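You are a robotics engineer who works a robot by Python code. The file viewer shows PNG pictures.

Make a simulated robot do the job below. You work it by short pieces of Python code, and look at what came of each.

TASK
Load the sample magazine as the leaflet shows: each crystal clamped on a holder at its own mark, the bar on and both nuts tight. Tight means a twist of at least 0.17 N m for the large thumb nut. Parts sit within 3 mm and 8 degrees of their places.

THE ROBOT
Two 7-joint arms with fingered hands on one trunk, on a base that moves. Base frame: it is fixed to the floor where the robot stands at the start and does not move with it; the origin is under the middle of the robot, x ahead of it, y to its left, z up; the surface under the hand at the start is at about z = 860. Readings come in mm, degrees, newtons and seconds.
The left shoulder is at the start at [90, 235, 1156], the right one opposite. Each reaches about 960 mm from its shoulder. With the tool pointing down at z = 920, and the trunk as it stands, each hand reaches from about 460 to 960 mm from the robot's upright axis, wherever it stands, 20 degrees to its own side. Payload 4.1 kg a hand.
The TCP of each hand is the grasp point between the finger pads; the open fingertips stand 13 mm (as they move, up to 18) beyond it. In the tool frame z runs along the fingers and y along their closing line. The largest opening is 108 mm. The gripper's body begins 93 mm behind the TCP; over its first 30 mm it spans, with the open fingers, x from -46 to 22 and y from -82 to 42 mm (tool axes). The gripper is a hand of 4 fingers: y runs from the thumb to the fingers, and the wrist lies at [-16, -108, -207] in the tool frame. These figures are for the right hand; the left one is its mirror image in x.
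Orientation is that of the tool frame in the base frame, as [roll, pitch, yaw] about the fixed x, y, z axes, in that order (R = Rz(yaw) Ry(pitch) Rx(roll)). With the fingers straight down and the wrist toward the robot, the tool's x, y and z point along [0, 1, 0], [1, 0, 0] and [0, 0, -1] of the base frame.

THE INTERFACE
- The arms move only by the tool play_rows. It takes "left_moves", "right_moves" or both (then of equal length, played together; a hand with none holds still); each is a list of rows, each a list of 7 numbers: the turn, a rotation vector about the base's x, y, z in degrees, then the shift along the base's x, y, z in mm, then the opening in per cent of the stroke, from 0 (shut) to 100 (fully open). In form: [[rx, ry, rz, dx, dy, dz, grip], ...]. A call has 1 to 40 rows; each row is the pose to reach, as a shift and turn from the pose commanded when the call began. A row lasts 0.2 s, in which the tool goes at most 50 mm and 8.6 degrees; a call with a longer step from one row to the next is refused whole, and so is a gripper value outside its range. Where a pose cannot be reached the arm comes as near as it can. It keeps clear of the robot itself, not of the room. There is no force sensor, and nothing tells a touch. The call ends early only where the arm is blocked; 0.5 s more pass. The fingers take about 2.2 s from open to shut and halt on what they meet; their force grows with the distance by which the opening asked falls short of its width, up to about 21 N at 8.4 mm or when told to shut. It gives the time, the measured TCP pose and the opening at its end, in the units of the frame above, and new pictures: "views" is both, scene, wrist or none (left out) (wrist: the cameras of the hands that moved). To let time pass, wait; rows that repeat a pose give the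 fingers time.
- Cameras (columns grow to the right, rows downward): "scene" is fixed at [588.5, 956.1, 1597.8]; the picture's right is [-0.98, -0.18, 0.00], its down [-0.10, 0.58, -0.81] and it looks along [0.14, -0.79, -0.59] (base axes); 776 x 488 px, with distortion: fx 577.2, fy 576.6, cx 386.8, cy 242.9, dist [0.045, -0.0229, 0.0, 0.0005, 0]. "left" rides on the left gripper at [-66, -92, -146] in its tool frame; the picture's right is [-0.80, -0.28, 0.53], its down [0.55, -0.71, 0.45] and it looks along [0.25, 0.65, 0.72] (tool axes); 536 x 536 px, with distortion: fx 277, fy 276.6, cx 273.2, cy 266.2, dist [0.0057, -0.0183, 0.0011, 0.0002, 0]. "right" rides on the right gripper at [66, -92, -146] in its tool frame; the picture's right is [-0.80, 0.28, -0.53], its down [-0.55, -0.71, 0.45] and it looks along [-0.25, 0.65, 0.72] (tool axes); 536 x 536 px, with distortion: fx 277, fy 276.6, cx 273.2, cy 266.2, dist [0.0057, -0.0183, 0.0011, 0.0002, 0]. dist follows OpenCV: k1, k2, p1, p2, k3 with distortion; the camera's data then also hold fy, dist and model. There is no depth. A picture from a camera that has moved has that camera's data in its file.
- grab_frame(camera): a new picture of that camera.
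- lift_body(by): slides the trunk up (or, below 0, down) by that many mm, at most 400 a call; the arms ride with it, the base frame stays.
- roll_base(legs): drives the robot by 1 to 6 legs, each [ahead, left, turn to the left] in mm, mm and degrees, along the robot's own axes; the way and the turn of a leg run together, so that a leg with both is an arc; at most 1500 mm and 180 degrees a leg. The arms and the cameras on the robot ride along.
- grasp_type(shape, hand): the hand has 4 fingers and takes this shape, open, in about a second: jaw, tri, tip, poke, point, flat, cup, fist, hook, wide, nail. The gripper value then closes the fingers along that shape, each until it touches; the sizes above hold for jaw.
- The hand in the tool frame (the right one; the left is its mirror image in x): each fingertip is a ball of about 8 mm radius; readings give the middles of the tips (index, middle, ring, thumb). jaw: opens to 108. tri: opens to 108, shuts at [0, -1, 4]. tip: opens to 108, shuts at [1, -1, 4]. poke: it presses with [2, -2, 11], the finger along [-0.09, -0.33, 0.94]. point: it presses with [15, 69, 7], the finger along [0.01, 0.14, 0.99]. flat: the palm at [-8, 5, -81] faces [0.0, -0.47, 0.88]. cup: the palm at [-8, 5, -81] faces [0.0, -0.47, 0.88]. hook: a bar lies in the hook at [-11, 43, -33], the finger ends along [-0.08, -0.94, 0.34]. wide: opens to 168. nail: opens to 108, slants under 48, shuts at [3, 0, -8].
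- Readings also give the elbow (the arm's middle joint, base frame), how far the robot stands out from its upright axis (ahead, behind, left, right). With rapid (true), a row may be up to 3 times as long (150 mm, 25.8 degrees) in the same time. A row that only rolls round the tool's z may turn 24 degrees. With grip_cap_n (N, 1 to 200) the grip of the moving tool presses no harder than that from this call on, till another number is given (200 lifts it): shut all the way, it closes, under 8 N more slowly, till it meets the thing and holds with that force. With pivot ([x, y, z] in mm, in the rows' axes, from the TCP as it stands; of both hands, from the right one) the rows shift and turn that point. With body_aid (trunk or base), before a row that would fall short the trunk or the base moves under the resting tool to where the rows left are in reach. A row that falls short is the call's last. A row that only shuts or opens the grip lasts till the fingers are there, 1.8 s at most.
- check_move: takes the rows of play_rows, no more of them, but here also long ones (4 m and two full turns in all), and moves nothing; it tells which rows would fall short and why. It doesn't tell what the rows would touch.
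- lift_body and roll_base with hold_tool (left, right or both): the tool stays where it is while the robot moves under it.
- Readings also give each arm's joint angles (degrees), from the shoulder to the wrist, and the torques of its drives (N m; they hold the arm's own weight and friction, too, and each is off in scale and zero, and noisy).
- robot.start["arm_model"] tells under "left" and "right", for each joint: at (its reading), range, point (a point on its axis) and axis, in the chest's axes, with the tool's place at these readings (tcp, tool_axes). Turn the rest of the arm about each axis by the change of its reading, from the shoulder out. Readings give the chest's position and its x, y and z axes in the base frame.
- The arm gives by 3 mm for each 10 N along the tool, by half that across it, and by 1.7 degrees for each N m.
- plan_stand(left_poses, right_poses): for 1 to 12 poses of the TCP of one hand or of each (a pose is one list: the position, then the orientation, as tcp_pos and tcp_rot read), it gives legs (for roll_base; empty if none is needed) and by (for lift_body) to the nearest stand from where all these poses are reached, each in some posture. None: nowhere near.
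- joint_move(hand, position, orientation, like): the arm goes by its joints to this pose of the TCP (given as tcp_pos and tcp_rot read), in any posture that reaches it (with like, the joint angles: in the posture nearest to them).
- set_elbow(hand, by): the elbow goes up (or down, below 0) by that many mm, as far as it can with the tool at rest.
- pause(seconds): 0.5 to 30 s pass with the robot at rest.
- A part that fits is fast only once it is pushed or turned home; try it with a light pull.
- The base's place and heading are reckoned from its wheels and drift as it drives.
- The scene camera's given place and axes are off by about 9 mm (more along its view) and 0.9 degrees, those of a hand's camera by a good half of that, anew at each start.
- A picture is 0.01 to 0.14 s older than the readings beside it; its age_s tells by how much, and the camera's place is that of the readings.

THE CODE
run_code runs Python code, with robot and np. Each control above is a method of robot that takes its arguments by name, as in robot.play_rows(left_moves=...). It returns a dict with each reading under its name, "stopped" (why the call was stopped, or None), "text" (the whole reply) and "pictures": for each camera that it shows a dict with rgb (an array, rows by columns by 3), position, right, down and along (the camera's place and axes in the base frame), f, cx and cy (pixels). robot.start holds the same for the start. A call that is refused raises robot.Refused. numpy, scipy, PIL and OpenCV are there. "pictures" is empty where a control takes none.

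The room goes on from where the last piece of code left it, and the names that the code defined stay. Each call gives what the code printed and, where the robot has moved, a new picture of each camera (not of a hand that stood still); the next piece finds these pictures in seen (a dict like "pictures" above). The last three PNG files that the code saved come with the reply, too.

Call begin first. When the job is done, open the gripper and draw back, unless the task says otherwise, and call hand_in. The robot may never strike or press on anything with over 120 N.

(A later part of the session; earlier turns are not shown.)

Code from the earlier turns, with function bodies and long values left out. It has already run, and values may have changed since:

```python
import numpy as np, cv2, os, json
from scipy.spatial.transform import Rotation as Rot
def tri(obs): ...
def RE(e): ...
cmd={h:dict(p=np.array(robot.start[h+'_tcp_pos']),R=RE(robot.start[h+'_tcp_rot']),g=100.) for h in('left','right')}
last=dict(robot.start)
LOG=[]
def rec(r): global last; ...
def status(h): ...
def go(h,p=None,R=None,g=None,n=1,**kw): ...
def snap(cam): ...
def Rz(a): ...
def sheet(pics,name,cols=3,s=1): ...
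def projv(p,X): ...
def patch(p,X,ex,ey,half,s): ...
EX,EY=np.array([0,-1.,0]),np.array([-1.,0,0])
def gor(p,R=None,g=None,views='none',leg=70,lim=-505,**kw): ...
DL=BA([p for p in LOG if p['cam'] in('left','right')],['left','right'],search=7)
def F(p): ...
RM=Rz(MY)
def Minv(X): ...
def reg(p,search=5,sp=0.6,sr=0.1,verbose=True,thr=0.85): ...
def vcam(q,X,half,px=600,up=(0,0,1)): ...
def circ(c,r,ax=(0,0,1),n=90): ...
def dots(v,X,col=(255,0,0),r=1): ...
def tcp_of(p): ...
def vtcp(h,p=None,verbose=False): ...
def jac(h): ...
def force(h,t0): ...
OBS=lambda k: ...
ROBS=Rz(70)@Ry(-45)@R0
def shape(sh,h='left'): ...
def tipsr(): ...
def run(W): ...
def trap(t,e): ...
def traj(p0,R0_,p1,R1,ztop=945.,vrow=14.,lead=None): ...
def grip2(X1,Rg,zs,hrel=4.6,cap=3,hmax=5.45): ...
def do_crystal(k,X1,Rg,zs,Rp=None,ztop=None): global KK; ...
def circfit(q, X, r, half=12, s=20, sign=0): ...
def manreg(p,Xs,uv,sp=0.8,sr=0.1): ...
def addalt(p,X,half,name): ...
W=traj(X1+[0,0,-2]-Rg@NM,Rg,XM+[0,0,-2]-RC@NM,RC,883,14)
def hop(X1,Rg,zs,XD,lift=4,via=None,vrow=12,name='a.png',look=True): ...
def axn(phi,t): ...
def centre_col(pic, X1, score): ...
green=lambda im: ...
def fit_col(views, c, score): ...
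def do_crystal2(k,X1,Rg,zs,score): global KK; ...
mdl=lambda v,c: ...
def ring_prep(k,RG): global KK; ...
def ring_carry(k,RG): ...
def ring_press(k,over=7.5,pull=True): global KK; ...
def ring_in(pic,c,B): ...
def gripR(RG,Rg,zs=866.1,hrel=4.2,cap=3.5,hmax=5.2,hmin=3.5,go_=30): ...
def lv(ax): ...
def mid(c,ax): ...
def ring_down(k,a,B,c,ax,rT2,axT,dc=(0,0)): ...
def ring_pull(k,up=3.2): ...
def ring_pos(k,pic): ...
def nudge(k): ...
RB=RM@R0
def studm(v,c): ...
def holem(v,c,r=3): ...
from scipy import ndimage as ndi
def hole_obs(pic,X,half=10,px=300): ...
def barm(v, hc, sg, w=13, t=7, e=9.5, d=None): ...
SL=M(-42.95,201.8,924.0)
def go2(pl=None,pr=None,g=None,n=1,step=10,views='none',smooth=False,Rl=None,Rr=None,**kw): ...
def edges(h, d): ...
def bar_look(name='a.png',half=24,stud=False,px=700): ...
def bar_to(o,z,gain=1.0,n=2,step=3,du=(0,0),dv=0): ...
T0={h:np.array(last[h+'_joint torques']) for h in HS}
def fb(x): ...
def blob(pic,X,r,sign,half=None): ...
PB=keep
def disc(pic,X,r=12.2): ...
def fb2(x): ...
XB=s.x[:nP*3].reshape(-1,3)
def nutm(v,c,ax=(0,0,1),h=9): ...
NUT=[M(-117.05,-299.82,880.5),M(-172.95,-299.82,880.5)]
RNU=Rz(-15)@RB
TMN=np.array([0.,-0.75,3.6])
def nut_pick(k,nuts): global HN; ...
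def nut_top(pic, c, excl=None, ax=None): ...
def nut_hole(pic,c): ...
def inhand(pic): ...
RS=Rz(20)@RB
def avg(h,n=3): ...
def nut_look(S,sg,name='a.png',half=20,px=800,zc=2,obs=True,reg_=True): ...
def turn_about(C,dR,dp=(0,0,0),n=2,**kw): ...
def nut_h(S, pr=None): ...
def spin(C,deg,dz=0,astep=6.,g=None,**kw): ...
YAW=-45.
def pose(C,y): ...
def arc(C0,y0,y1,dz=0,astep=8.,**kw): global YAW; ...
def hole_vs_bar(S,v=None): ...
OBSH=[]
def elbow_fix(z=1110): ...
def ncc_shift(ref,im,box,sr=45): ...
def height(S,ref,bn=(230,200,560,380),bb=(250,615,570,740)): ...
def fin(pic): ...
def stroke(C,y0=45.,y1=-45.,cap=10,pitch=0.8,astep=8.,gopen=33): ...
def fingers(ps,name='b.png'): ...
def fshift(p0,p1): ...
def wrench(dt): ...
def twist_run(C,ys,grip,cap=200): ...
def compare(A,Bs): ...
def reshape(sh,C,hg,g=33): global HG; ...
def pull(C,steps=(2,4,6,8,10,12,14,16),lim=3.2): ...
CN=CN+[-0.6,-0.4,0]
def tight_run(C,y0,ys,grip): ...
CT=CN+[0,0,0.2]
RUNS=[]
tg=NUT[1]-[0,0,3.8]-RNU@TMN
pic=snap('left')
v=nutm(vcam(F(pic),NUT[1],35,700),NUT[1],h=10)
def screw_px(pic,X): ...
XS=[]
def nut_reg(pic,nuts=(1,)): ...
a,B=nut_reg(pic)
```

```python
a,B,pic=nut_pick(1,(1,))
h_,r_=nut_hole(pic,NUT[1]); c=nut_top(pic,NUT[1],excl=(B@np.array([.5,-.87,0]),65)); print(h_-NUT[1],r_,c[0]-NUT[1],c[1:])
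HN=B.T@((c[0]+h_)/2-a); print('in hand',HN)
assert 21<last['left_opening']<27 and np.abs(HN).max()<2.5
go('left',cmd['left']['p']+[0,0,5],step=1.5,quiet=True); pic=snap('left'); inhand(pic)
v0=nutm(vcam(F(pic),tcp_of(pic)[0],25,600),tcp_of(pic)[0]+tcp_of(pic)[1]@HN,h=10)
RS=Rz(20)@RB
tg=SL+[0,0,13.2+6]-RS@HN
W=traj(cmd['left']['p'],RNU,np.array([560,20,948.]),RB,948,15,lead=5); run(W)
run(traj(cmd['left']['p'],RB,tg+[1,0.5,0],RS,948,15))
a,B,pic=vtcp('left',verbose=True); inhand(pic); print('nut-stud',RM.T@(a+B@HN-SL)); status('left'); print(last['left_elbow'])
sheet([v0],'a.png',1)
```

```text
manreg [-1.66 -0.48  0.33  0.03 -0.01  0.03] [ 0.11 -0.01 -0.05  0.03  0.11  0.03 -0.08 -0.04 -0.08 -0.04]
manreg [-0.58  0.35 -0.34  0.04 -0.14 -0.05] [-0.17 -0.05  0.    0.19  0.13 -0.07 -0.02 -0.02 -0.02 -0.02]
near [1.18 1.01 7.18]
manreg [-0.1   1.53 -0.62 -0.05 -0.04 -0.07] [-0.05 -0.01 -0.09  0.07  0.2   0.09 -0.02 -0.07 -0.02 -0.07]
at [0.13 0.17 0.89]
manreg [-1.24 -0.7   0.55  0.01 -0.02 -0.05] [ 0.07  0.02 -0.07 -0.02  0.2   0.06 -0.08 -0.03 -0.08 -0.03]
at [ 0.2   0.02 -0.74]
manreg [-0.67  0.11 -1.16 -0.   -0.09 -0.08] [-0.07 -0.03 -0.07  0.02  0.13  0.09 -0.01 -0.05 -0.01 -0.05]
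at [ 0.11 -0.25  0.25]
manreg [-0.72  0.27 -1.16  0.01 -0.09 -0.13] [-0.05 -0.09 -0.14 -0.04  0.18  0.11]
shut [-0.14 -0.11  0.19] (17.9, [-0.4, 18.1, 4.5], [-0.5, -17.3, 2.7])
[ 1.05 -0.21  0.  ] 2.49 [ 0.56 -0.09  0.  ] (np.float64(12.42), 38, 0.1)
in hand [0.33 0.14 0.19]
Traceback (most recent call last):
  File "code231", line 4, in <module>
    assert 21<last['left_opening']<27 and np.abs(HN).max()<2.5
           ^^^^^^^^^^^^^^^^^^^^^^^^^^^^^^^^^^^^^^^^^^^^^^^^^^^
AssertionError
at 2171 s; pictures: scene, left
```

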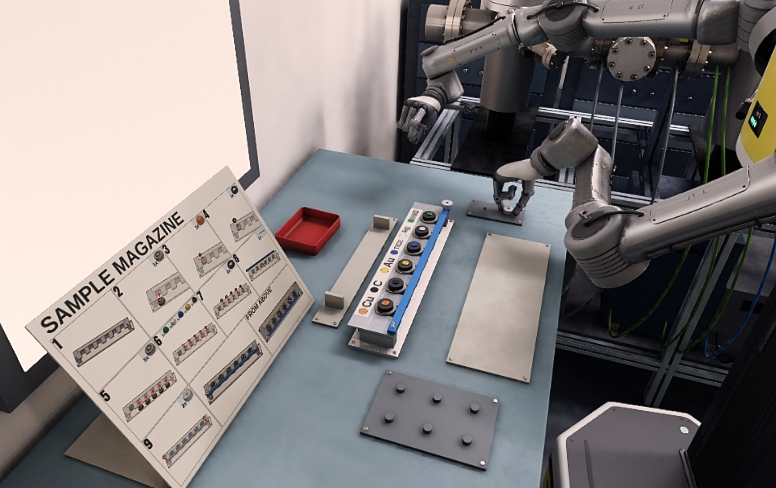

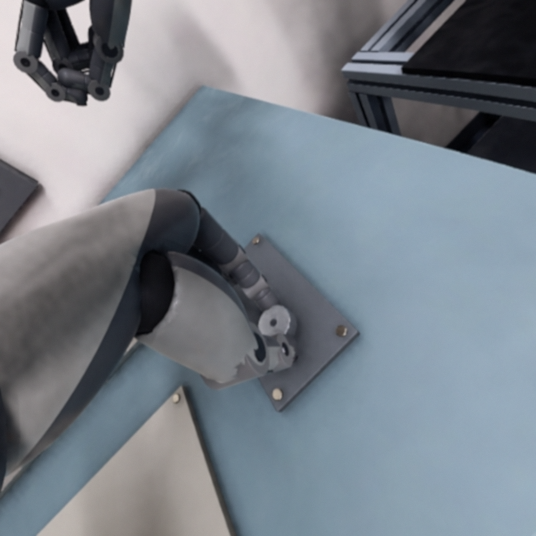

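```python
pic=snap('left'); a,B=nut_reg(pic,())
v=nutm(vcam(F(pic),NUT[1],25,700),NUT[1],h=10)
for i in (0,3): dots(v,circ(a+B@np.array(last['left_fingertips'][i]),6.7,v['along'],24),(255,255,0))
go('left',g=29,n=3,quiet=True); pic2=snap('left'); a2,B2=nut_reg(pic2,())
print(nut_hole(pic2,NUT[1])[0]-NUT[1],nut_top(pic2,NUT[1],excl=(B@np.array([.5,-.87,0]),45))[0]-NUT[1],tipsr())
v2=nutm(vcam(F(pic2),NUT[1],25,700),NUT[1],h=10)
sheet([v,v2],'a.png',2)
```

```text
manreg [-0.7   0.26 -1.2   0.01 -0.09 -0.11] [-0.05 -0.08 -0.11 -0.03  0.15  0.1 ]
manreg [-0.55  0.22 -1.12  0.02 -0.12 -0.11] [-0.11 -0.06 -0.04  0.01  0.12  0.04]
[ 0.57 -0.02  0.  ] [ 0.35 -0.03  0.  ] (30.4, [0.8, 24.2, 5.0], [1.4, -25.7, 2.8])
at 2173 s; pictures: scene, left, a.png
```

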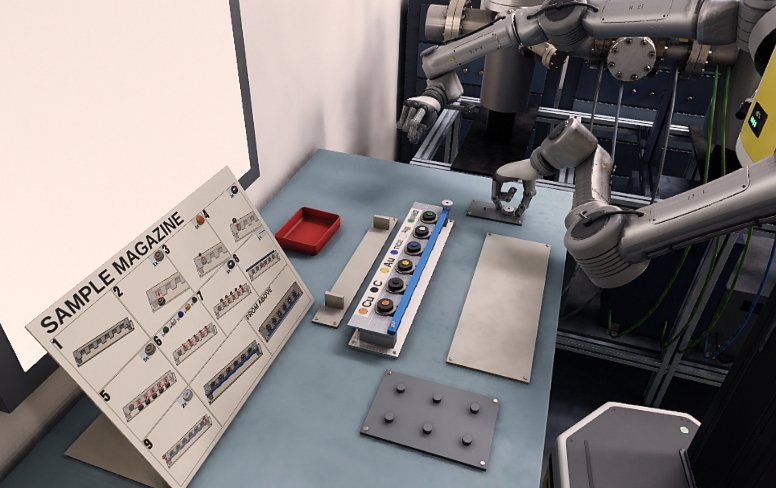

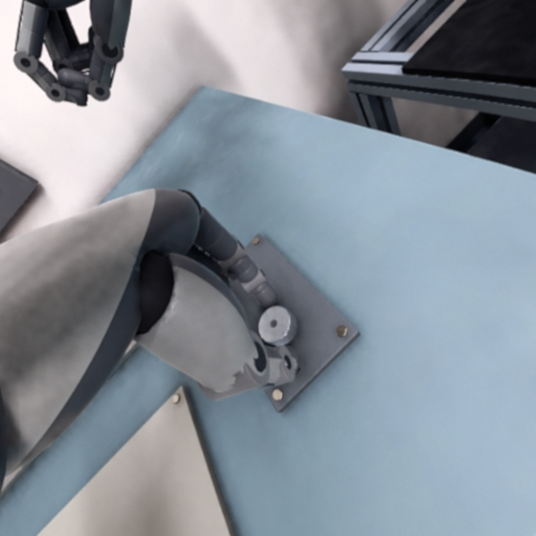

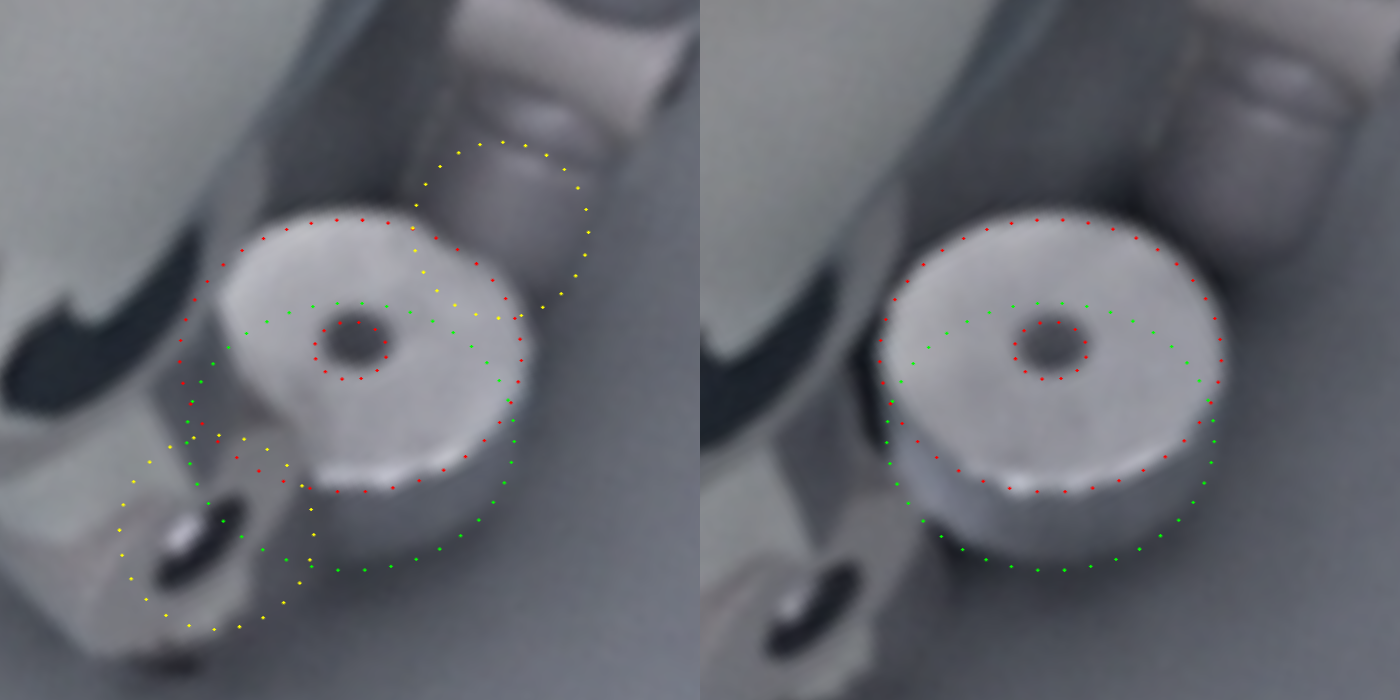

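```python
NUT[1]=NUT[1]+[0.35,0,0]
print(B2.T@(NUT[1]-a2))
go('left',cmd['left']['p']+RNU@[0,0.5,0],n=2,quiet=True)
go('left',g=25,n=2,quiet=True,grip_cap_n=6); go('left',g=0,quiet=True,grip_cap_n=6); rec(robot.pause(seconds=0.5))
pic=snap('left'); a,B=nut_reg(pic,()); print(tipsr())
h_,r_=nut_hole(pic,NUT[1]); c=nut_top(pic,NUT[1],excl=(B@np.array([.5,-.87,0]),65)); print(h_-NUT[1],r_,c[0]-NUT[1],c[1:])
HN=B.T@((c[0]+h_)/2-a); print('in hand',HN)
v0=nutm(vcam(F(pic),NUT[1],25,700),a+B@HN,h=10)
go('left',cmd['left']['p']+[0,0,6],step=1.5,quiet=True); pic=snap('left'); inhand(pic); a,B=tcp_of(pic)
v1=nutm(vcam(F(pic),a+B@HN,25,700),a+B@HN,h=10)
sheet([v0,v1],'a.png',2)
```

```text
[ 0.29 -0.6   0.17]
manreg [-0.64  0.21 -1.04  0.   -0.11 -0.13] [-0.09 -0.05 -0.06 -0.02  0.12  0.06]
(17.4, [-0.1, 16.5, 3.2], [0.6, -20.2, 3.8])
[-1.11  0.61  0.  ] 2.52 [-1.47  0.67  0.  ] (np.float64(12.47), 38, 0.13)
in hand [ 0.41 -2.14  0.05]
  inhand hole [0.   0.19] 2.5 disc [-0.04 -0.25] (np.float64(12.46), 38, 0.12) (17.8, [-0.1, 16.5, 3.2], [0.9, -20.3, 3.0])
at 2177 s; pictures: scene, left, a.png
```

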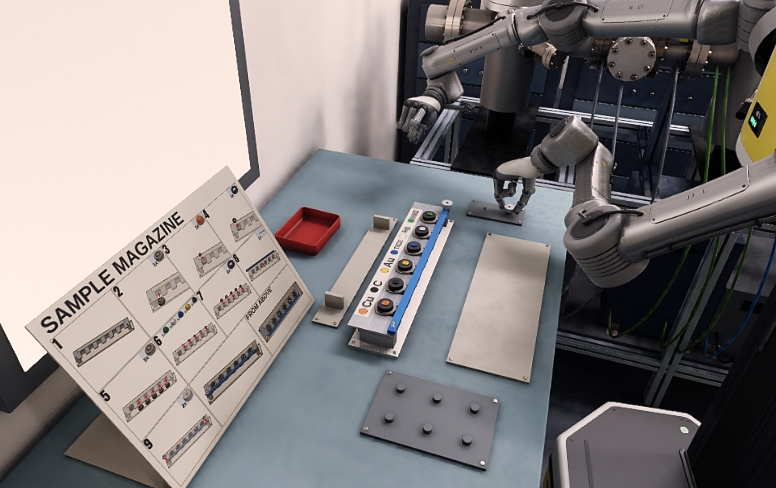

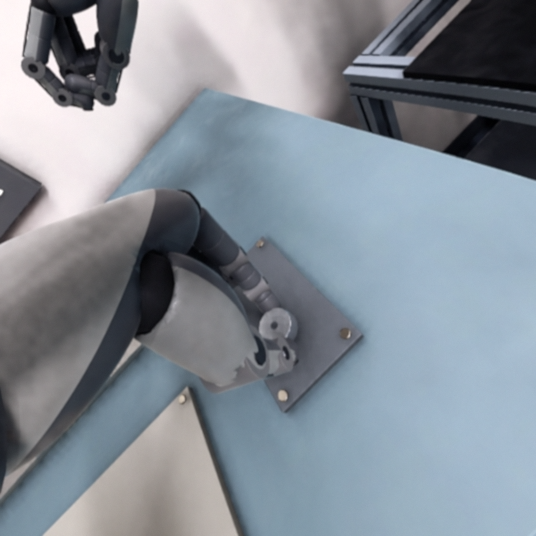

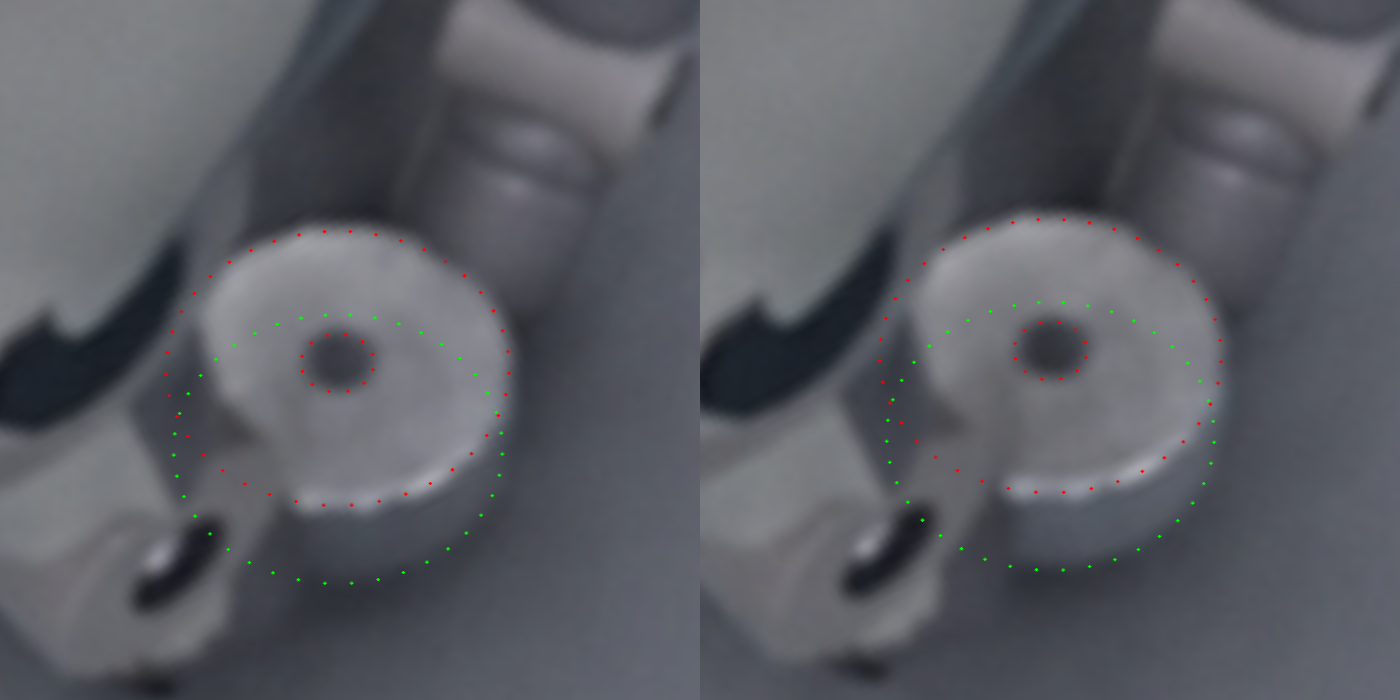

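```python
RS=Rz(20)@RB
tg=SL+[0,0,13.2+6]-RS@HN
run(traj(cmd['left']['p'],RNU,np.array([560,20,948.]),RB,948,15,lead=5))
pic=snap('left'); inhand(pic)
run(traj(cmd['left']['p'],RB,tg+[1,0.5,0],RS,948,15))
gor(OBS(5)+[20,0,15],ROBS,step=25,leg=100); gor(OBS(0)+[18,10,-5],ROBS,step=25,leg=120)
T0['left']=np.array(last['left_joint torques'])
a,B,pic=nut_look(SL,1,zc=6,half=24); inhand(pic); status('left'); print(last['left_elbow'])
```

```text
inhand hole [-0.21  1.31] 2.4 disc [0.26 0.26] (np.float64(12.27), 34, 0.36) (18.2, [0.1, 16.4, 5.0], [0.8, -18.7, 3.3])
right t 2190.2 p [ 723.  -235.3  992.5] err [0.25 1.45 2.5 ] rerr [0.29 0.21 0.3 ] open 0.1 q [73.6, 49.6, -112.8, 46.3, -141.2, -67.8, -124.2]
  elbow [410.5, -439.0, 1293.9] [761.0, 289.0, 545.0, 529.0]
right t 2195.8 p [763.4  80.5 970.5] err [0.4 0.5 0.5] rerr [ 0.16  0.15 -0.  ] open 0.1 q [77.8, 20.3, -108.5, 37.5, -135.3, -45.5, -125.3]
  elbow [462.8, -249.9, 1250.1] [801.0, 289.0, 548.0, 335.0]
nut-stud [ 0.68  2.56 18.74] read [ 0.62  2.79 20.05] F [0. 0. 0.] (17.9, [-1.2, 16.3, 4.8], [0.8, -18.7, 3.3])
  inhand hole [-0.37  0.94] 2.54 disc [-0.44  0.23] (np.float64(12.27), 26, 0.28) (17.9, [-1.2, 16.3, 4.8], [0.8, -18.7, 3.3])
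left t 2195.8 p [688.7 244.8 944.1] err [-0.01  2.18  0.85] rerr [-0.06 -0.22 -0.05] open 17.9 q [40.3, 46.1, -53.9, 103.3, 23.7, -76.5, 73.1]
[321.1, 465.7, 1134.8]
at 2196 s; pictures: scene, right, left, a.png
```

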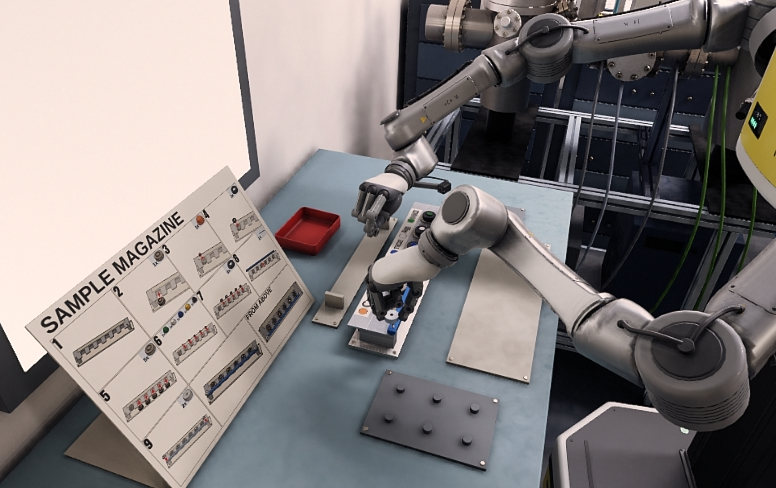

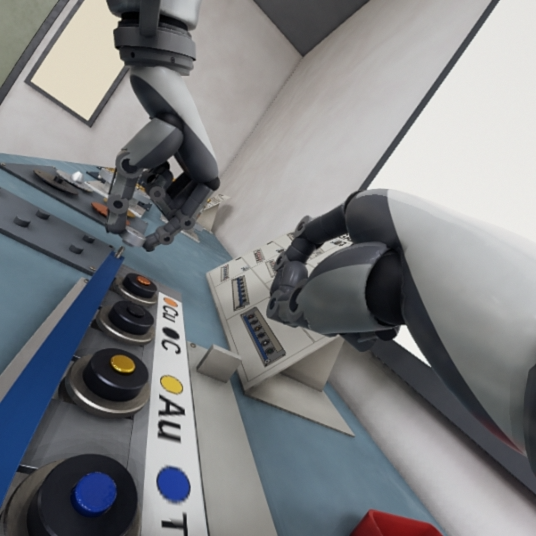

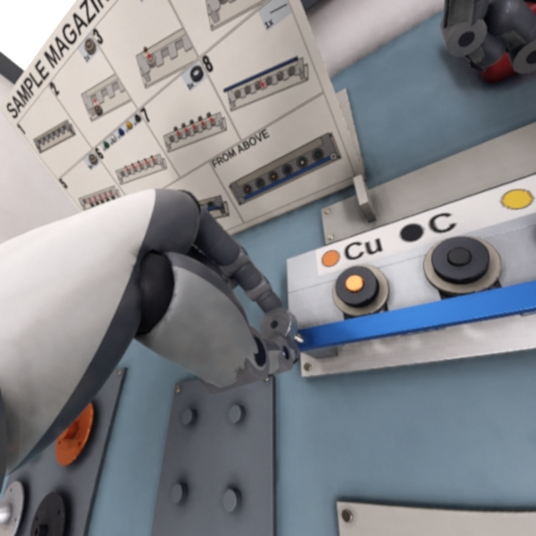

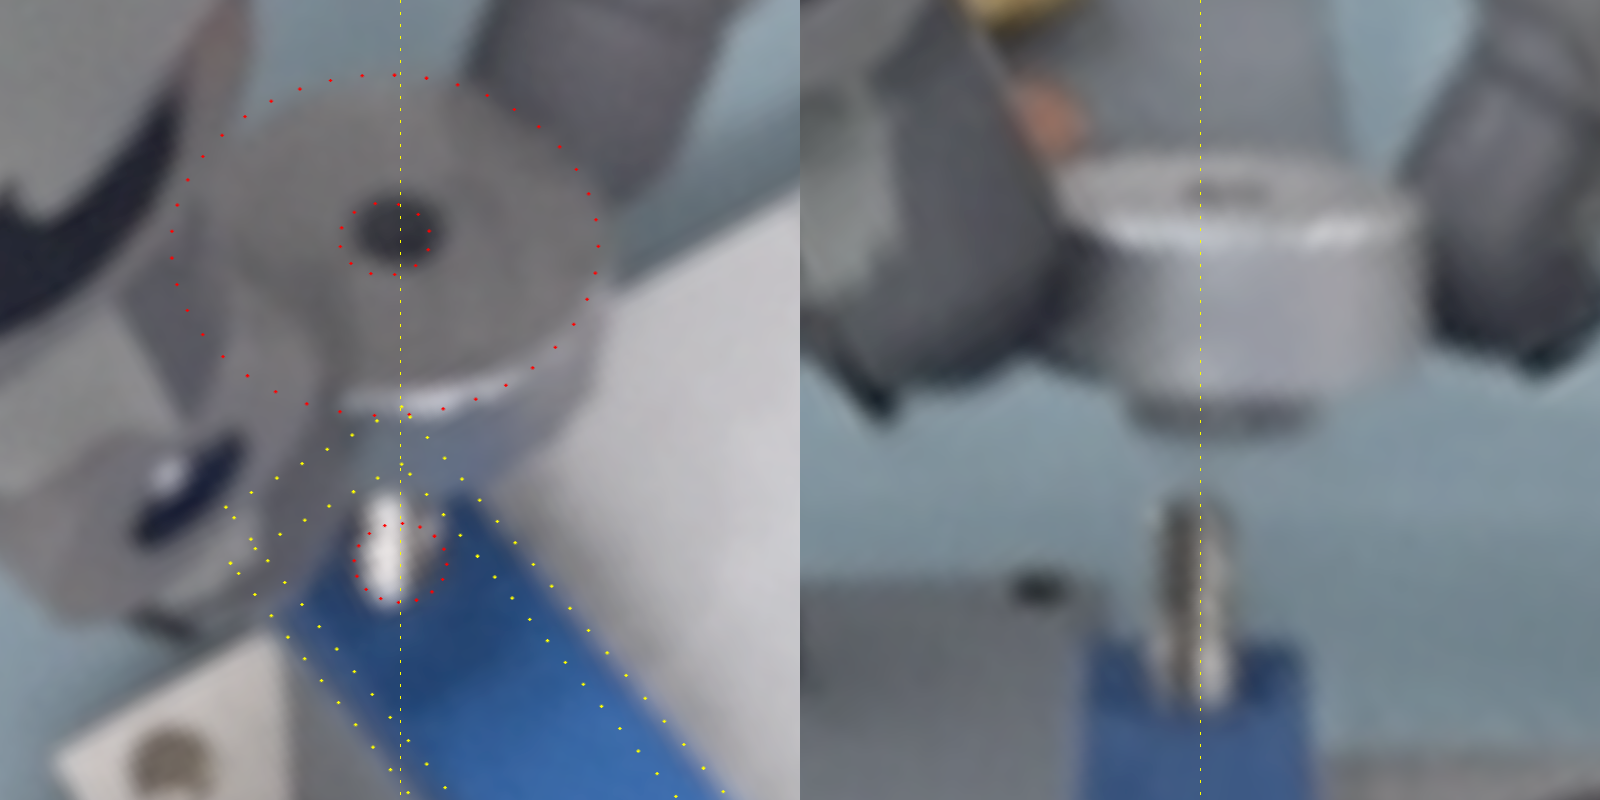

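```python
HN=HN+[-0.37,0.94,0]
go('left',cmd['left']['p']+RM@[-1.75,-2.5,-3.3],n=3,quiet=True)
a,B,pic=nut_look(SL,1,zc=3,half=20); inhand(pic)
```

```text
nut-stud [ 0.   -1.03 16.33] read [-0.34 -0.54 16.35] F [-0.1  0.1  0.3] (17.7, [-1.2, 16.3, 4.8], [0.8, -18.7, 3.3])
  inhand hole [ 0.04 -0.27] 2.48 disc [-0.   -0.84] (np.float64(12.36), 24, 0.31) (17.7, [-1.2, 16.3, 4.8], [0.8, -18.7, 3.3])
at 2198 s; pictures: scene, left, a.png
```

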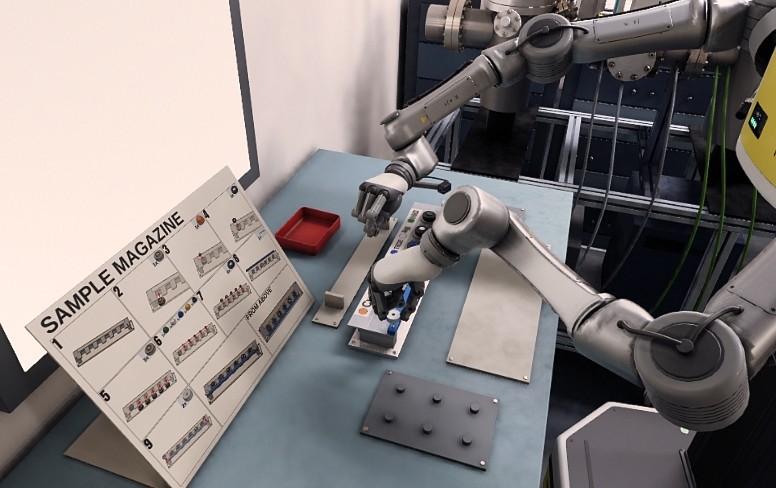

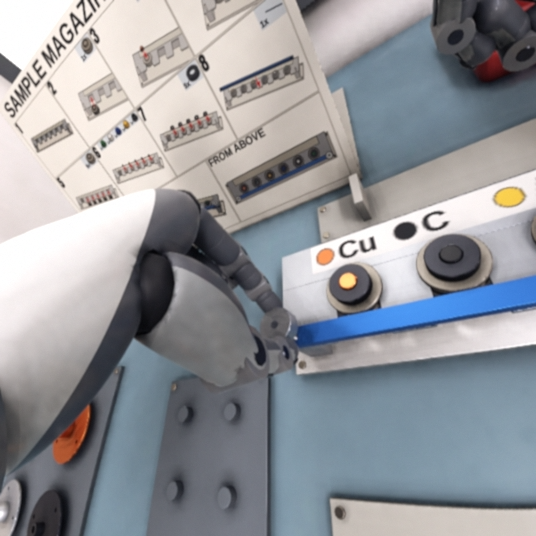

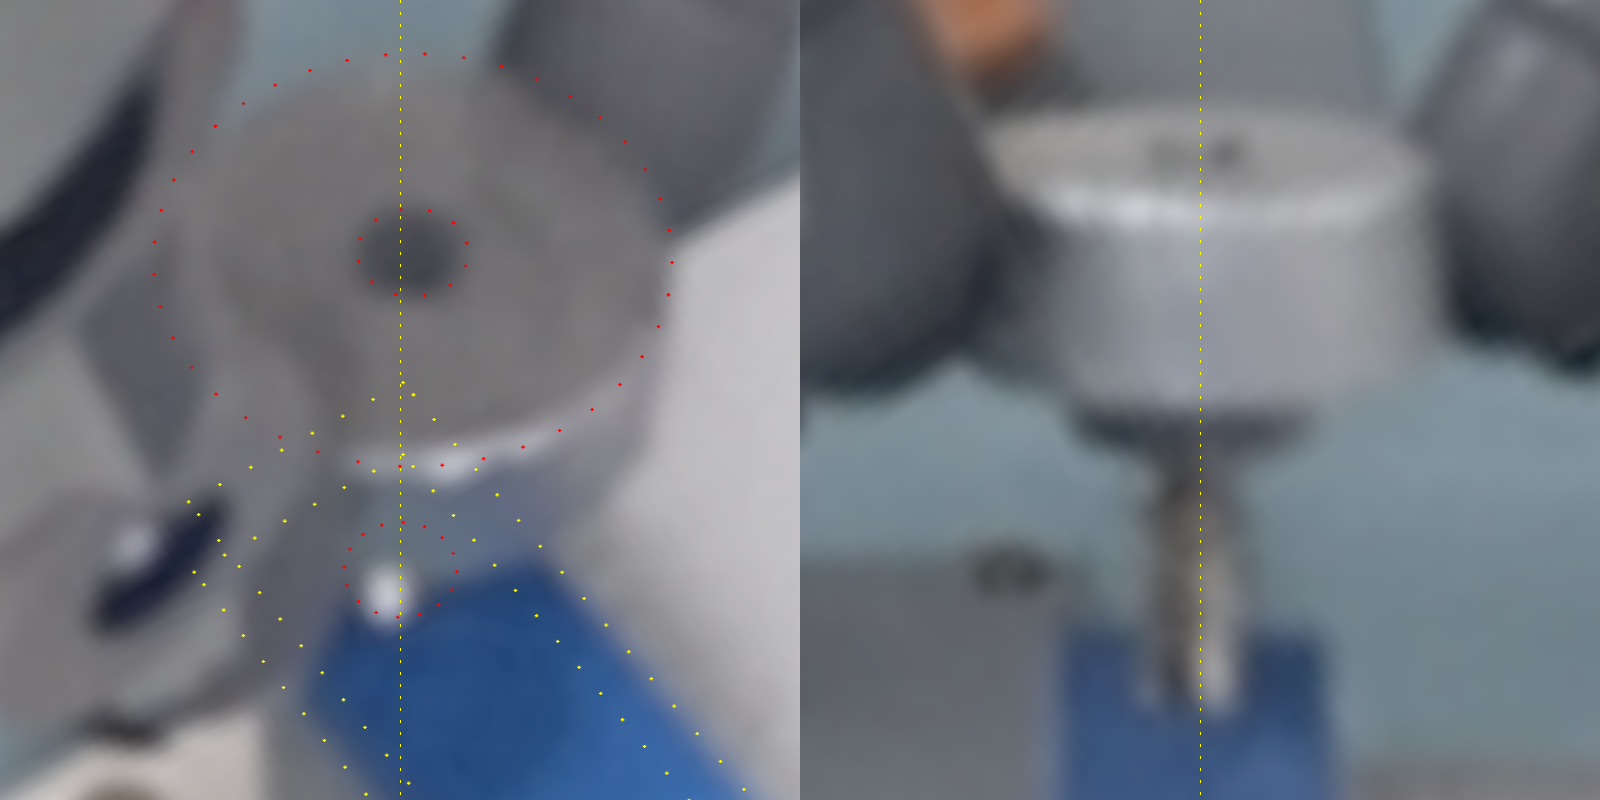

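```python
HN=HN+[0,-0.2,0]
go('left',cmd['left']['p']+RM@[0.15,0.9,-1.6],n=2,quiet=True); a,B,pic=nut_look(SL,1,None,obs=False)
e=RM.T@(a+B@HN-SL)
go('left',cmd['left']['p']+RM@[-0.6*e[0],-0.6*e[1],-1.4],n=2,quiet=True); a,B,pic=nut_look(SL,1,None,obs=False); T0['left']=np.array(last['left_joint torques'])
for i in range(9):
    e=RM.T@(a+B@HN-SL)
    go('left',cmd['left']['p']+RM@[-0.4*e[0],-0.4*e[1],-1.3],n=2,quiet=True); a,B,pic=nut_look(SL,1,None,obs=False)
    if force('left',T0['left'])[2]>2.2: break
a,B,pic=nut_look(SL,1); inhand(pic)
```

```text
nut-stud [ 0.33 -0.36 14.37] read [ 1.23 -0.16 15.35] F [-0.7 -0.1  0.7] (18.3, [-1.2, 16.3, 4.8], [0.8, -18.7, 3.3])
nut-stud [-0.44  0.21 12.87] read [-0.99  0.54 12.75] F [ 0.9  0.1 -0.3] (18.2, [-1.2, 16.3, 4.8], [0.8, -18.7, 3.3])
nut-stud [ 0.45 -0.16 11.98] read [-0.58  0.5  12.15] F [-0.6  0.2  0.3] (17.9, [-1.2, 16.3, 4.8], [0.8, -18.7, 3.3])
nut-stud [ 0.31  0.44 10.58] read [ 0.62  0.56 11.15] F [-1.9 -0.5  1. ] (18.1, [-1.2, 16.3, 4.8], [0.8, -18.7, 3.3])
nut-stud [ 0.12 -0.21  9.78] read [-0.34  0.94  9.15] F [-1.4 -0.3  1.1] (17.6, [-1.2, 16.3, 4.8], [0.8, -18.7, 3.3])
nut-stud [0.2  0.03 8.22] read [0.9  0.7  8.35] F [-1.3 -0.6  0.2] (16.3, [-1.1, 17.4, 5.3], [0.8, -18.7, 3.3])
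nut-stud [-0.33 -0.07  6.08] read [-1.28 -1.01  6.15] F [-0.5 -1.1 -0.4] (16.1, [0.6, 15.9, 4.5], [0.4, -18.7, 4.2])
nut-stud [-0.25 -0.36  5.93] read [-1.25 -1.21  5.95] F [-1.3 -0.4  0.5] (16.7, [0.6, 15.9, 4.5], [1.4, -18.7, 2.9])
nut-stud [-0.21 -0.15  5.35] read [-0.53 -0.61  4.85] F [-1.7 -1.6  3.2] (16.8, [0.6, 15.9, 4.5], [1.4, -18.7, 2.9])
nut-stud [-0.21 -0.15  5.35] read [-0.53 -0.61  4.85] F [-1.7 -1.6  3.2] (16.8, [0.6, 15.9, 4.5], [1.4, -18.7, 2.9])
  inhand hole [ 0.15 -0.2 ] 2.47 disc [-0.24 -0.48] (np.float64(12.28), 23, 0.09) (16.8, [0.6, 15.9, 4.5], [1.4, -18.7, 2.9])
at 2206 s; pictures: scene, left, a.png
```

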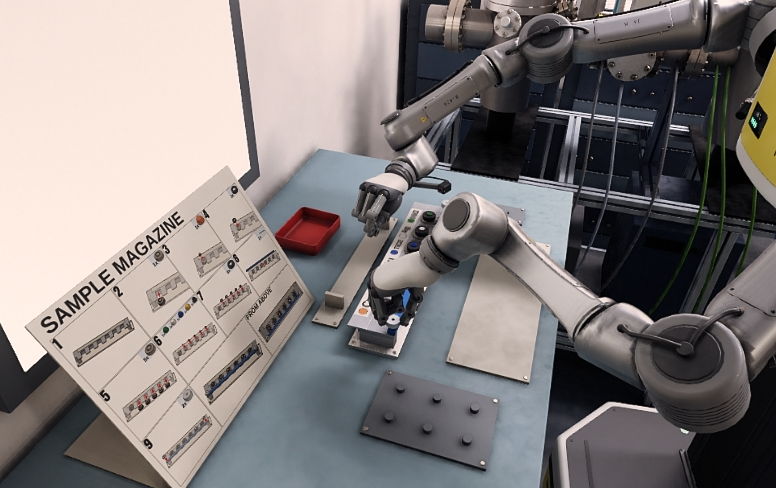

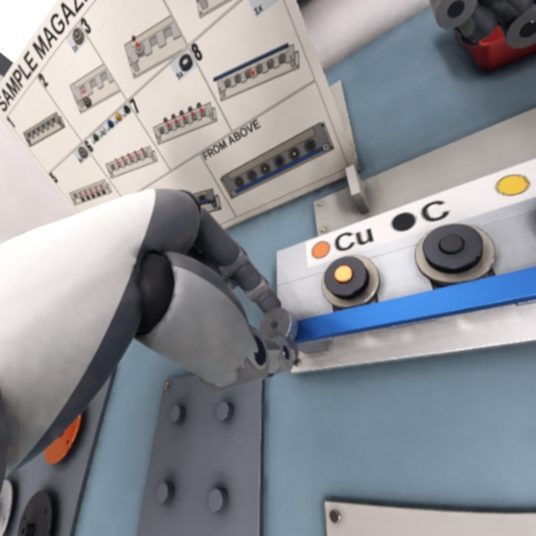

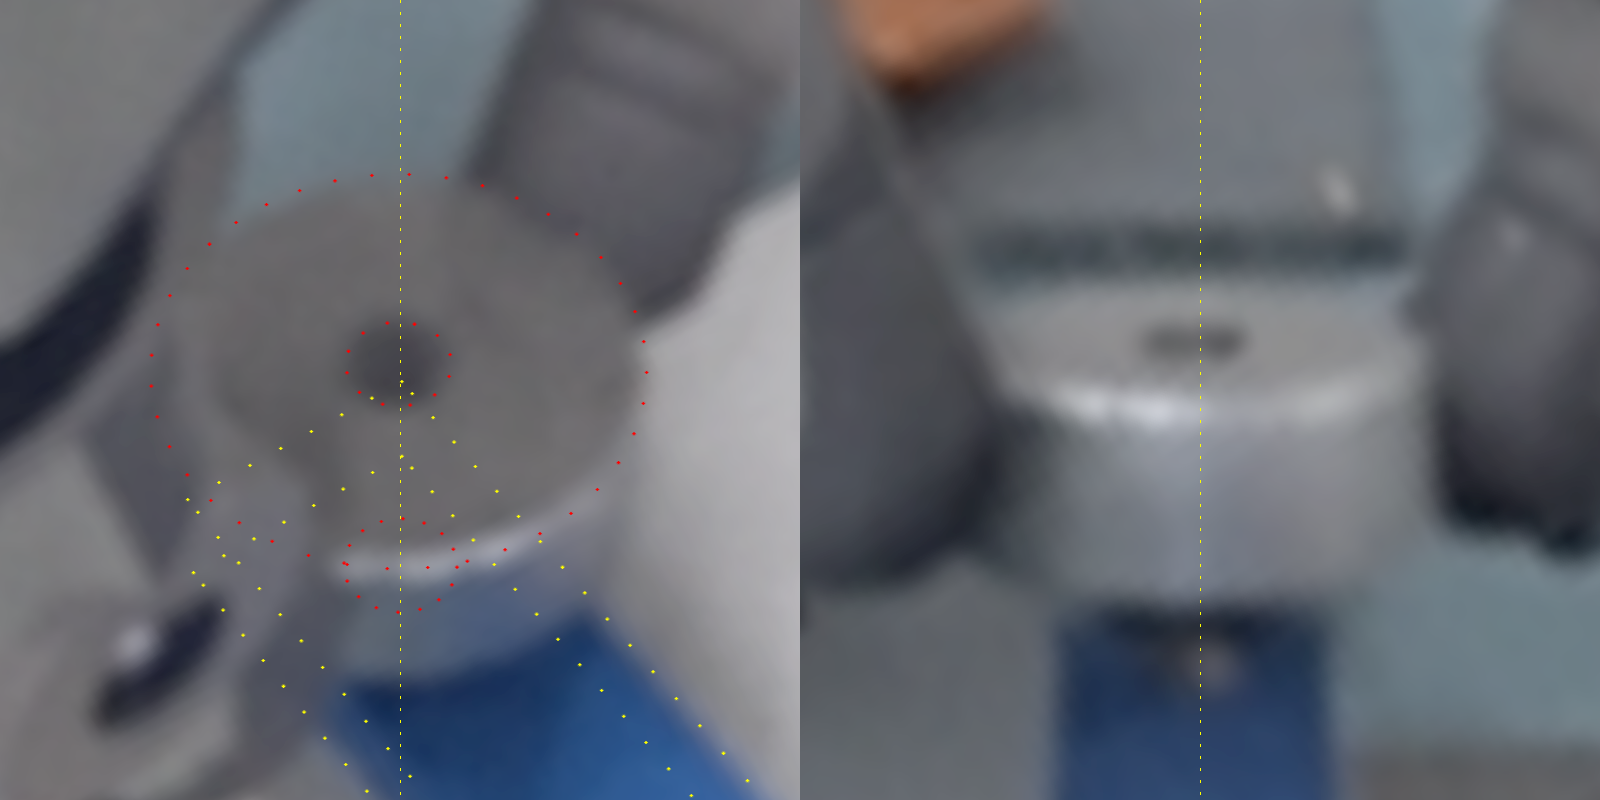

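```python
Cc=cmd['left']['p']+cmd['left']['R']@HN
spin(Cc,-65,dz=0,astep=5); YAW=-45.
a,B,pic=nut_look(SL,1,None,obs=False); print(Cc-SL)
HG=np.array([0.,-0.75,0.0]); CN=Cc+[0,0,1.2]
go('left',g=33,n=2,quiet=True); go('left',*pose(CN,YAW),n=2,quiet=True)
a,B,pic=vtcp('left'); print('open at',RM.T@(a+B@HG-SL))
def obs_v(S):
    pr=snap('right'); reg(pr,verbose=False); v=vcam(F(pr),S+[0,0,-2],20,800); OBSH.append(v); return v
def height(S,ref,bn=(290,200,520,380)):
    v=obs_v(S); n_=ncc_shift(ref['rgb'],v['rgb'],bn,sr=110); return round(float(n_[1]/20/0.95),2),int(n_[0]),n_[2]
OBSH=[]; FP=[]
go('left',g=0,quiet=True,grip_cap_n=10); HREF=obs_v(SL); FREF=snap('left')
for i in range(4):
    CN=stroke(CN); print('   sunk',height(SL,HREF),fshift(FREF,FP[-1]))
sheet([OBSH[0],OBSH[-1]],'a.png',2); status('left'); print(last['left_elbow'])
```

```text
nut-stud [-0.11  0.18  4.67] read [0.43 0.93 4.95] F [-2.3 -1.1  0.5] (18.3, [0.6, 15.9, 4.5], [1.4, -18.7, 2.9])
[-0.19 -0.78  3.8 ]
open at [ 0.16 -0.67  5.09]
  elbow [297.7, 469.5, 1110.8] [34.6, 44.8, -45.4, 102.1, 29.8, -65.9, 47.1]
t 2224.0 shut (20.6, [-0.1, 17.1, 3.7], [1.0, -17.8, 3.3]) end (21.2, [-0.1, 17.1, 3.7], [1.0, -17.8, 3.3]) err [-0.1  1.2  0.4] tq [-0.77, 1.12, 0.04]
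   sunk (0.32, 2, 0.98) [(-0.5, -1.2), (-0.4, -0.9), (0.0, -0.9)]
t 2234.3 shut (22.2, [0.3, 17.3, 4.4], [0.8, -18.5, 3.3]) end (23.0, [-0.7, 15.8, 3.9], [1.2, -19.1, 3.0]) err [ 0.1  1.4 -0.9] tq [-0.94, 1.04, 0.0]
   sunk (0.42, 1, 0.98) [(-0.5, -1.1), (-0.4, 0.0), (0.0, -0.5)]
t 2244.2 shut (23.2, [-1.0, 16.6, 4.6], [0.8, -18.5, 3.1]) end (21.9, [-1.2, 15.5, 4.3], [0.8, -18.5, 3.1]) err [1.3 1.8 0.8] tq [-0.82, 0.87, 0.02]
   sunk (0.68, 2, 0.99) [(0.1, -1.5), (-0.4, 0.0), (0.5, -0.8)]
t 2254.2 shut (22.1, [-0.7, 15.7, 3.5], [1.2, -18.0, 3.5]) end (19.7, [0.7, 16.2, 5.1], [1.2, -18.0, 3.5]) err [1.2 0.5 0.4] tq [-0.62, 0.7, 0.1]
   sunk (0.89, 1, 0.98) [(-0.4, -0.9), (-0.2, 0.1), (0.5, -0.1)]
left t 2254.2 p [687.  241.2 928.6] err [1.2 0.5 0.4] rerr [-0.02 -0.14  0.05] open 19.7 q [47.8, 55.3, -58.1, 94.7, 76.1, -45.5, -10.0]
[333.4, 500.8, 1202.3]
at 2254 s; pictures: scene, left, a.png
```

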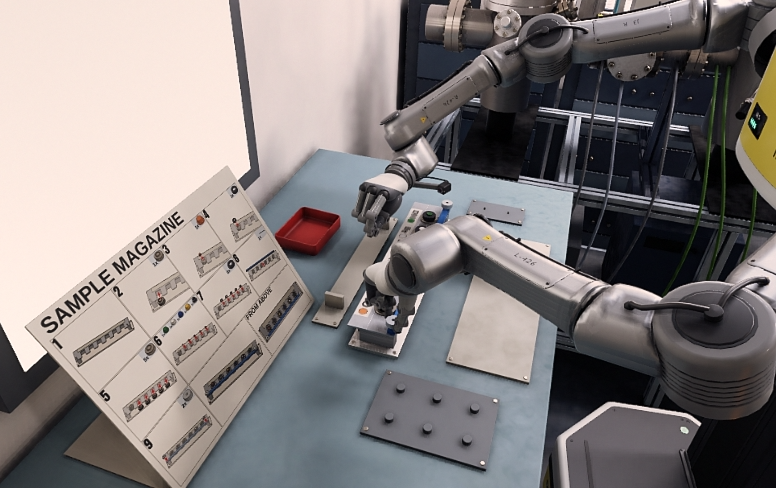

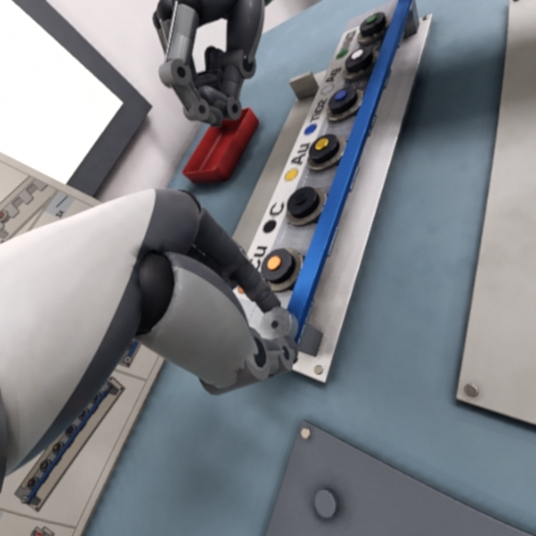

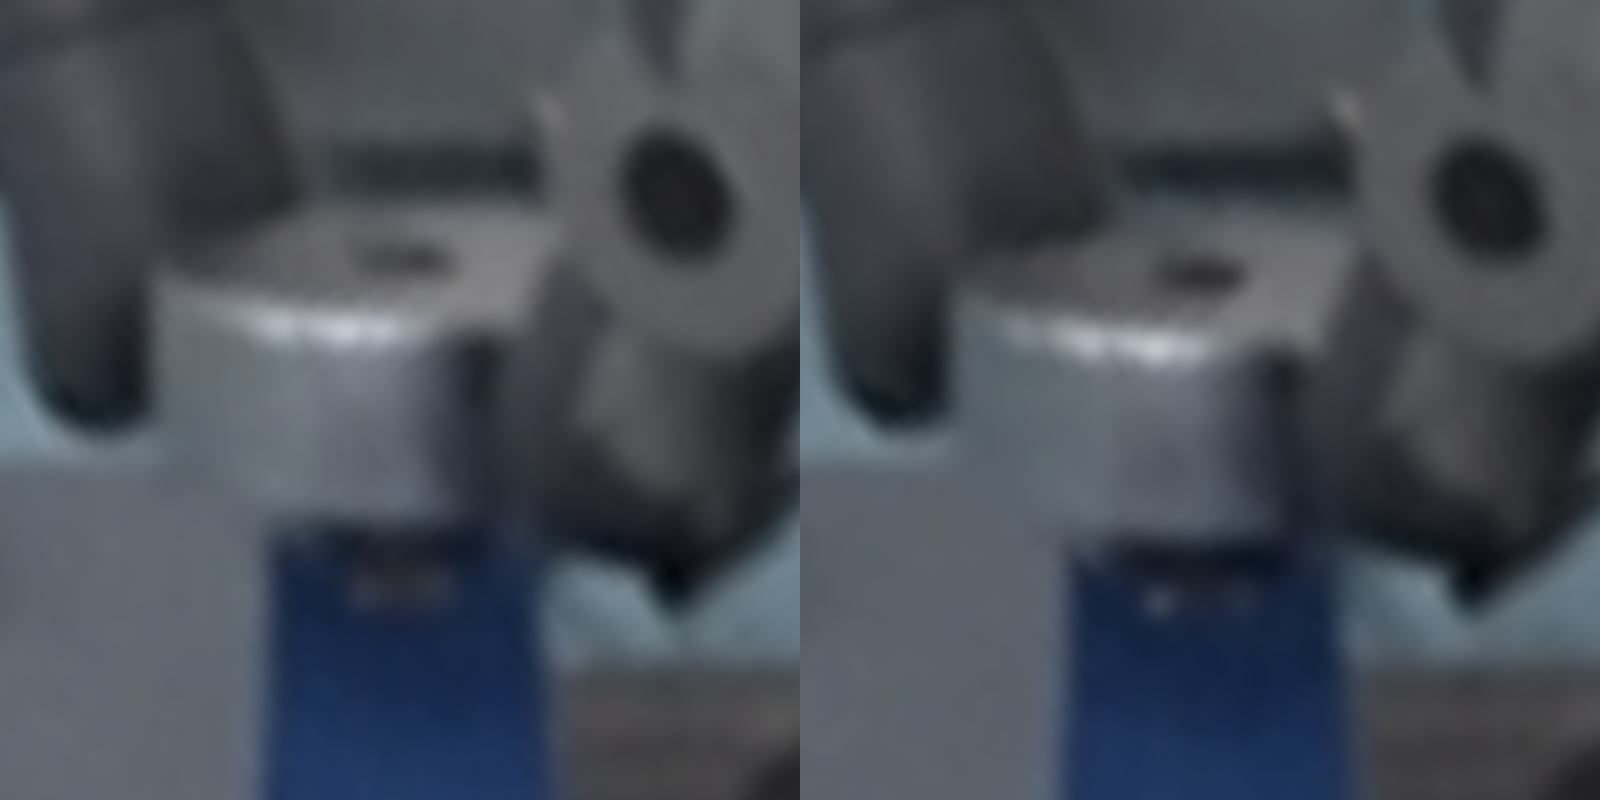

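```python
CN=CN+[0,0,-0.5]
for i in range(10):
    CN=stroke(CN); print('   sunk',height(SL,HREF),fshift(FREF,FP[-1]))
sheet([OBSH[0],OBSH[-1]],'a.png',2); status('left'); print(last['left_elbow'])
```

```text
t 2264.6 shut (19.9, [-0.5, 16.1, 4.6], [0.8, -18.4, 2.8]) end (20.5, [-1.2, 16.3, 3.8], [0.8, -18.4, 2.8]) err [-0.4  1.3 -0.3] tq [-0.73, 0.68, 0.12]
   sunk (1.16, -7, 0.97) [(0.8, -1.4), (-0.2, 0.4), (0.4, -0.4)]
t 2274.7 shut (18.0, [-0.1, 15.8, 4.2], [1.6, -19.0, 2.7]) end (18.0, [-0.5, 16.6, 4.2], [1.6, -19.0, 2.7]) err [0.5 1.6 0.7] tq [-0.84, 0.59, -0.07]
   sunk (1.32, -7, 0.98) [(0.8, -1.5), (-0.1, -0.6), (0.4, -0.8)]
t 2284.2 shut (16.9, [-0.7, 16.0, 4.8], [0.8, -20.2, 2.7]) end (20.5, [-0.4, 16.0, 4.6], [0.7, -18.6, 3.1]) err [ 0.6 -0.6  0.2] tq [-0.91, 1.16, 0.04]
   sunk (1.53, -2, 0.98) [(-0.1, -1.9), (-0.2, 0.1), (0.2, -1.0)]
  elbow [295.4, 467.7, 1108.6] [34.2, 44.2, -44.9, 101.7, 29.1, -65.9, 46.7]
t 2295.4 shut (18.5, [-0.5, 16.3, 4.7], [1.0, -19.0, 2.5]) end (18.1, [-1.3, 16.0, 4.4], [1.0, -19.0, 2.5]) err [-0.   0.7  0.3] tq [-0.96, 1.04, 0.08]
   sunk (1.68, -3, 0.98) [(0.6, -1.5), (-0.1, -0.1), (0.5, -0.2)]
t 2305.3 shut (19.0, [-0.9, 15.8, 3.6], [1.5, -19.2, 2.9]) end (18.7, [-0.9, 15.8, 3.6], [1.5, -19.2, 2.9]) err [1.2 0.3 0.2] tq [-1.13, 1.35, 0.1]
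   sunk (2.0, -6, 0.96) [(0.2, -2.1), (-0.2, -1.0), (-0.1, -0.9)]
t 2315.3 shut (18.1, [0.0, 16.7, 4.2], [1.7, -18.1, 2.5]) end (17.9, [0.0, 16.7, 4.2], [1.7, -18.1, 2.5]) err [-0.6  0.6  0.7] tq [-1.11, 0.95, -0.1]
   sunk (2.16, -2, 0.96) [(-1.2, -2.0), (-0.2, -1.5), (-0.4, -0.8)]
t 2325.3 shut (18.3, [-0.1, 15.6, 5.0], [0.5, -19.1, 3.3]) end (18.2, [-0.1, 16.5, 4.6], [0.5, -19.1, 3.3]) err [1.3 1.1 0.6] tq [-1.08, 0.85, -0.12]
   sunk (2.37, -4, 0.95) [(-1.1, -1.4), (-0.1, 0.1), (0.8, -0.4)]
t 2335.3 shut (19.5, [-0.8, 15.8, 3.4], [1.4, -18.7, 3.2]) end (19.5, [-2.3, 15.3, 4.1], [1.2, -19.5, 3.5]) err [-0.1  0.7 -0.2] tq [-1.07, 0.91, -0.1]
   sunk (2.58, -3, 0.97) [(0.6, -1.6), (-0.1, 0.8), (1.0, 0.0)]
t 2345.8 shut (20.9, [-0.2, 16.2, 3.7], [1.0, -19.9, 3.7]) end (20.0, [0.1, 15.2, 3.5], [1.1, -19.9, 2.2]) err [ 0.6 -0.2 -0.1] tq [-1.49, 0.93, 0.03]
   sunk (2.84, -5, 0.97) [(-0.9, -0.9), (-0.2, 1.9), (0.9, 0.2)]
  elbow [299.9, 469.5, 1113.0] [34.8, 45.0, -46.0, 101.5, 29.7, -65.0, 47.3]
t 2356.9 shut (20.3, [0.8, 14.9, 4.2], [0.6, -20.0, 2.7]) end (18.9, [0.8, 14.9, 4.2], [0.6, -20.0, 2.7]) err [-0.  -0.1 -0.1] tq [-1.15, 0.95, -0.15]
   sunk (3.05, -5, 0.97) [(-1.0, -1.1), (-0.1, 0.9), (0.5, 0.1)]
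left t 2356.9 p [685.8 240.6 925.6] err [-0.  -0.1 -0.1] rerr [-0.26 -0.32 -0.25] open 18.9 q [44.0, 52.5, -51.7, 93.6, 74.1, -49.4, -12.7]
[322.4, 500.0, 1176.6]
at 2357 s; pictures: scene, a.png
```

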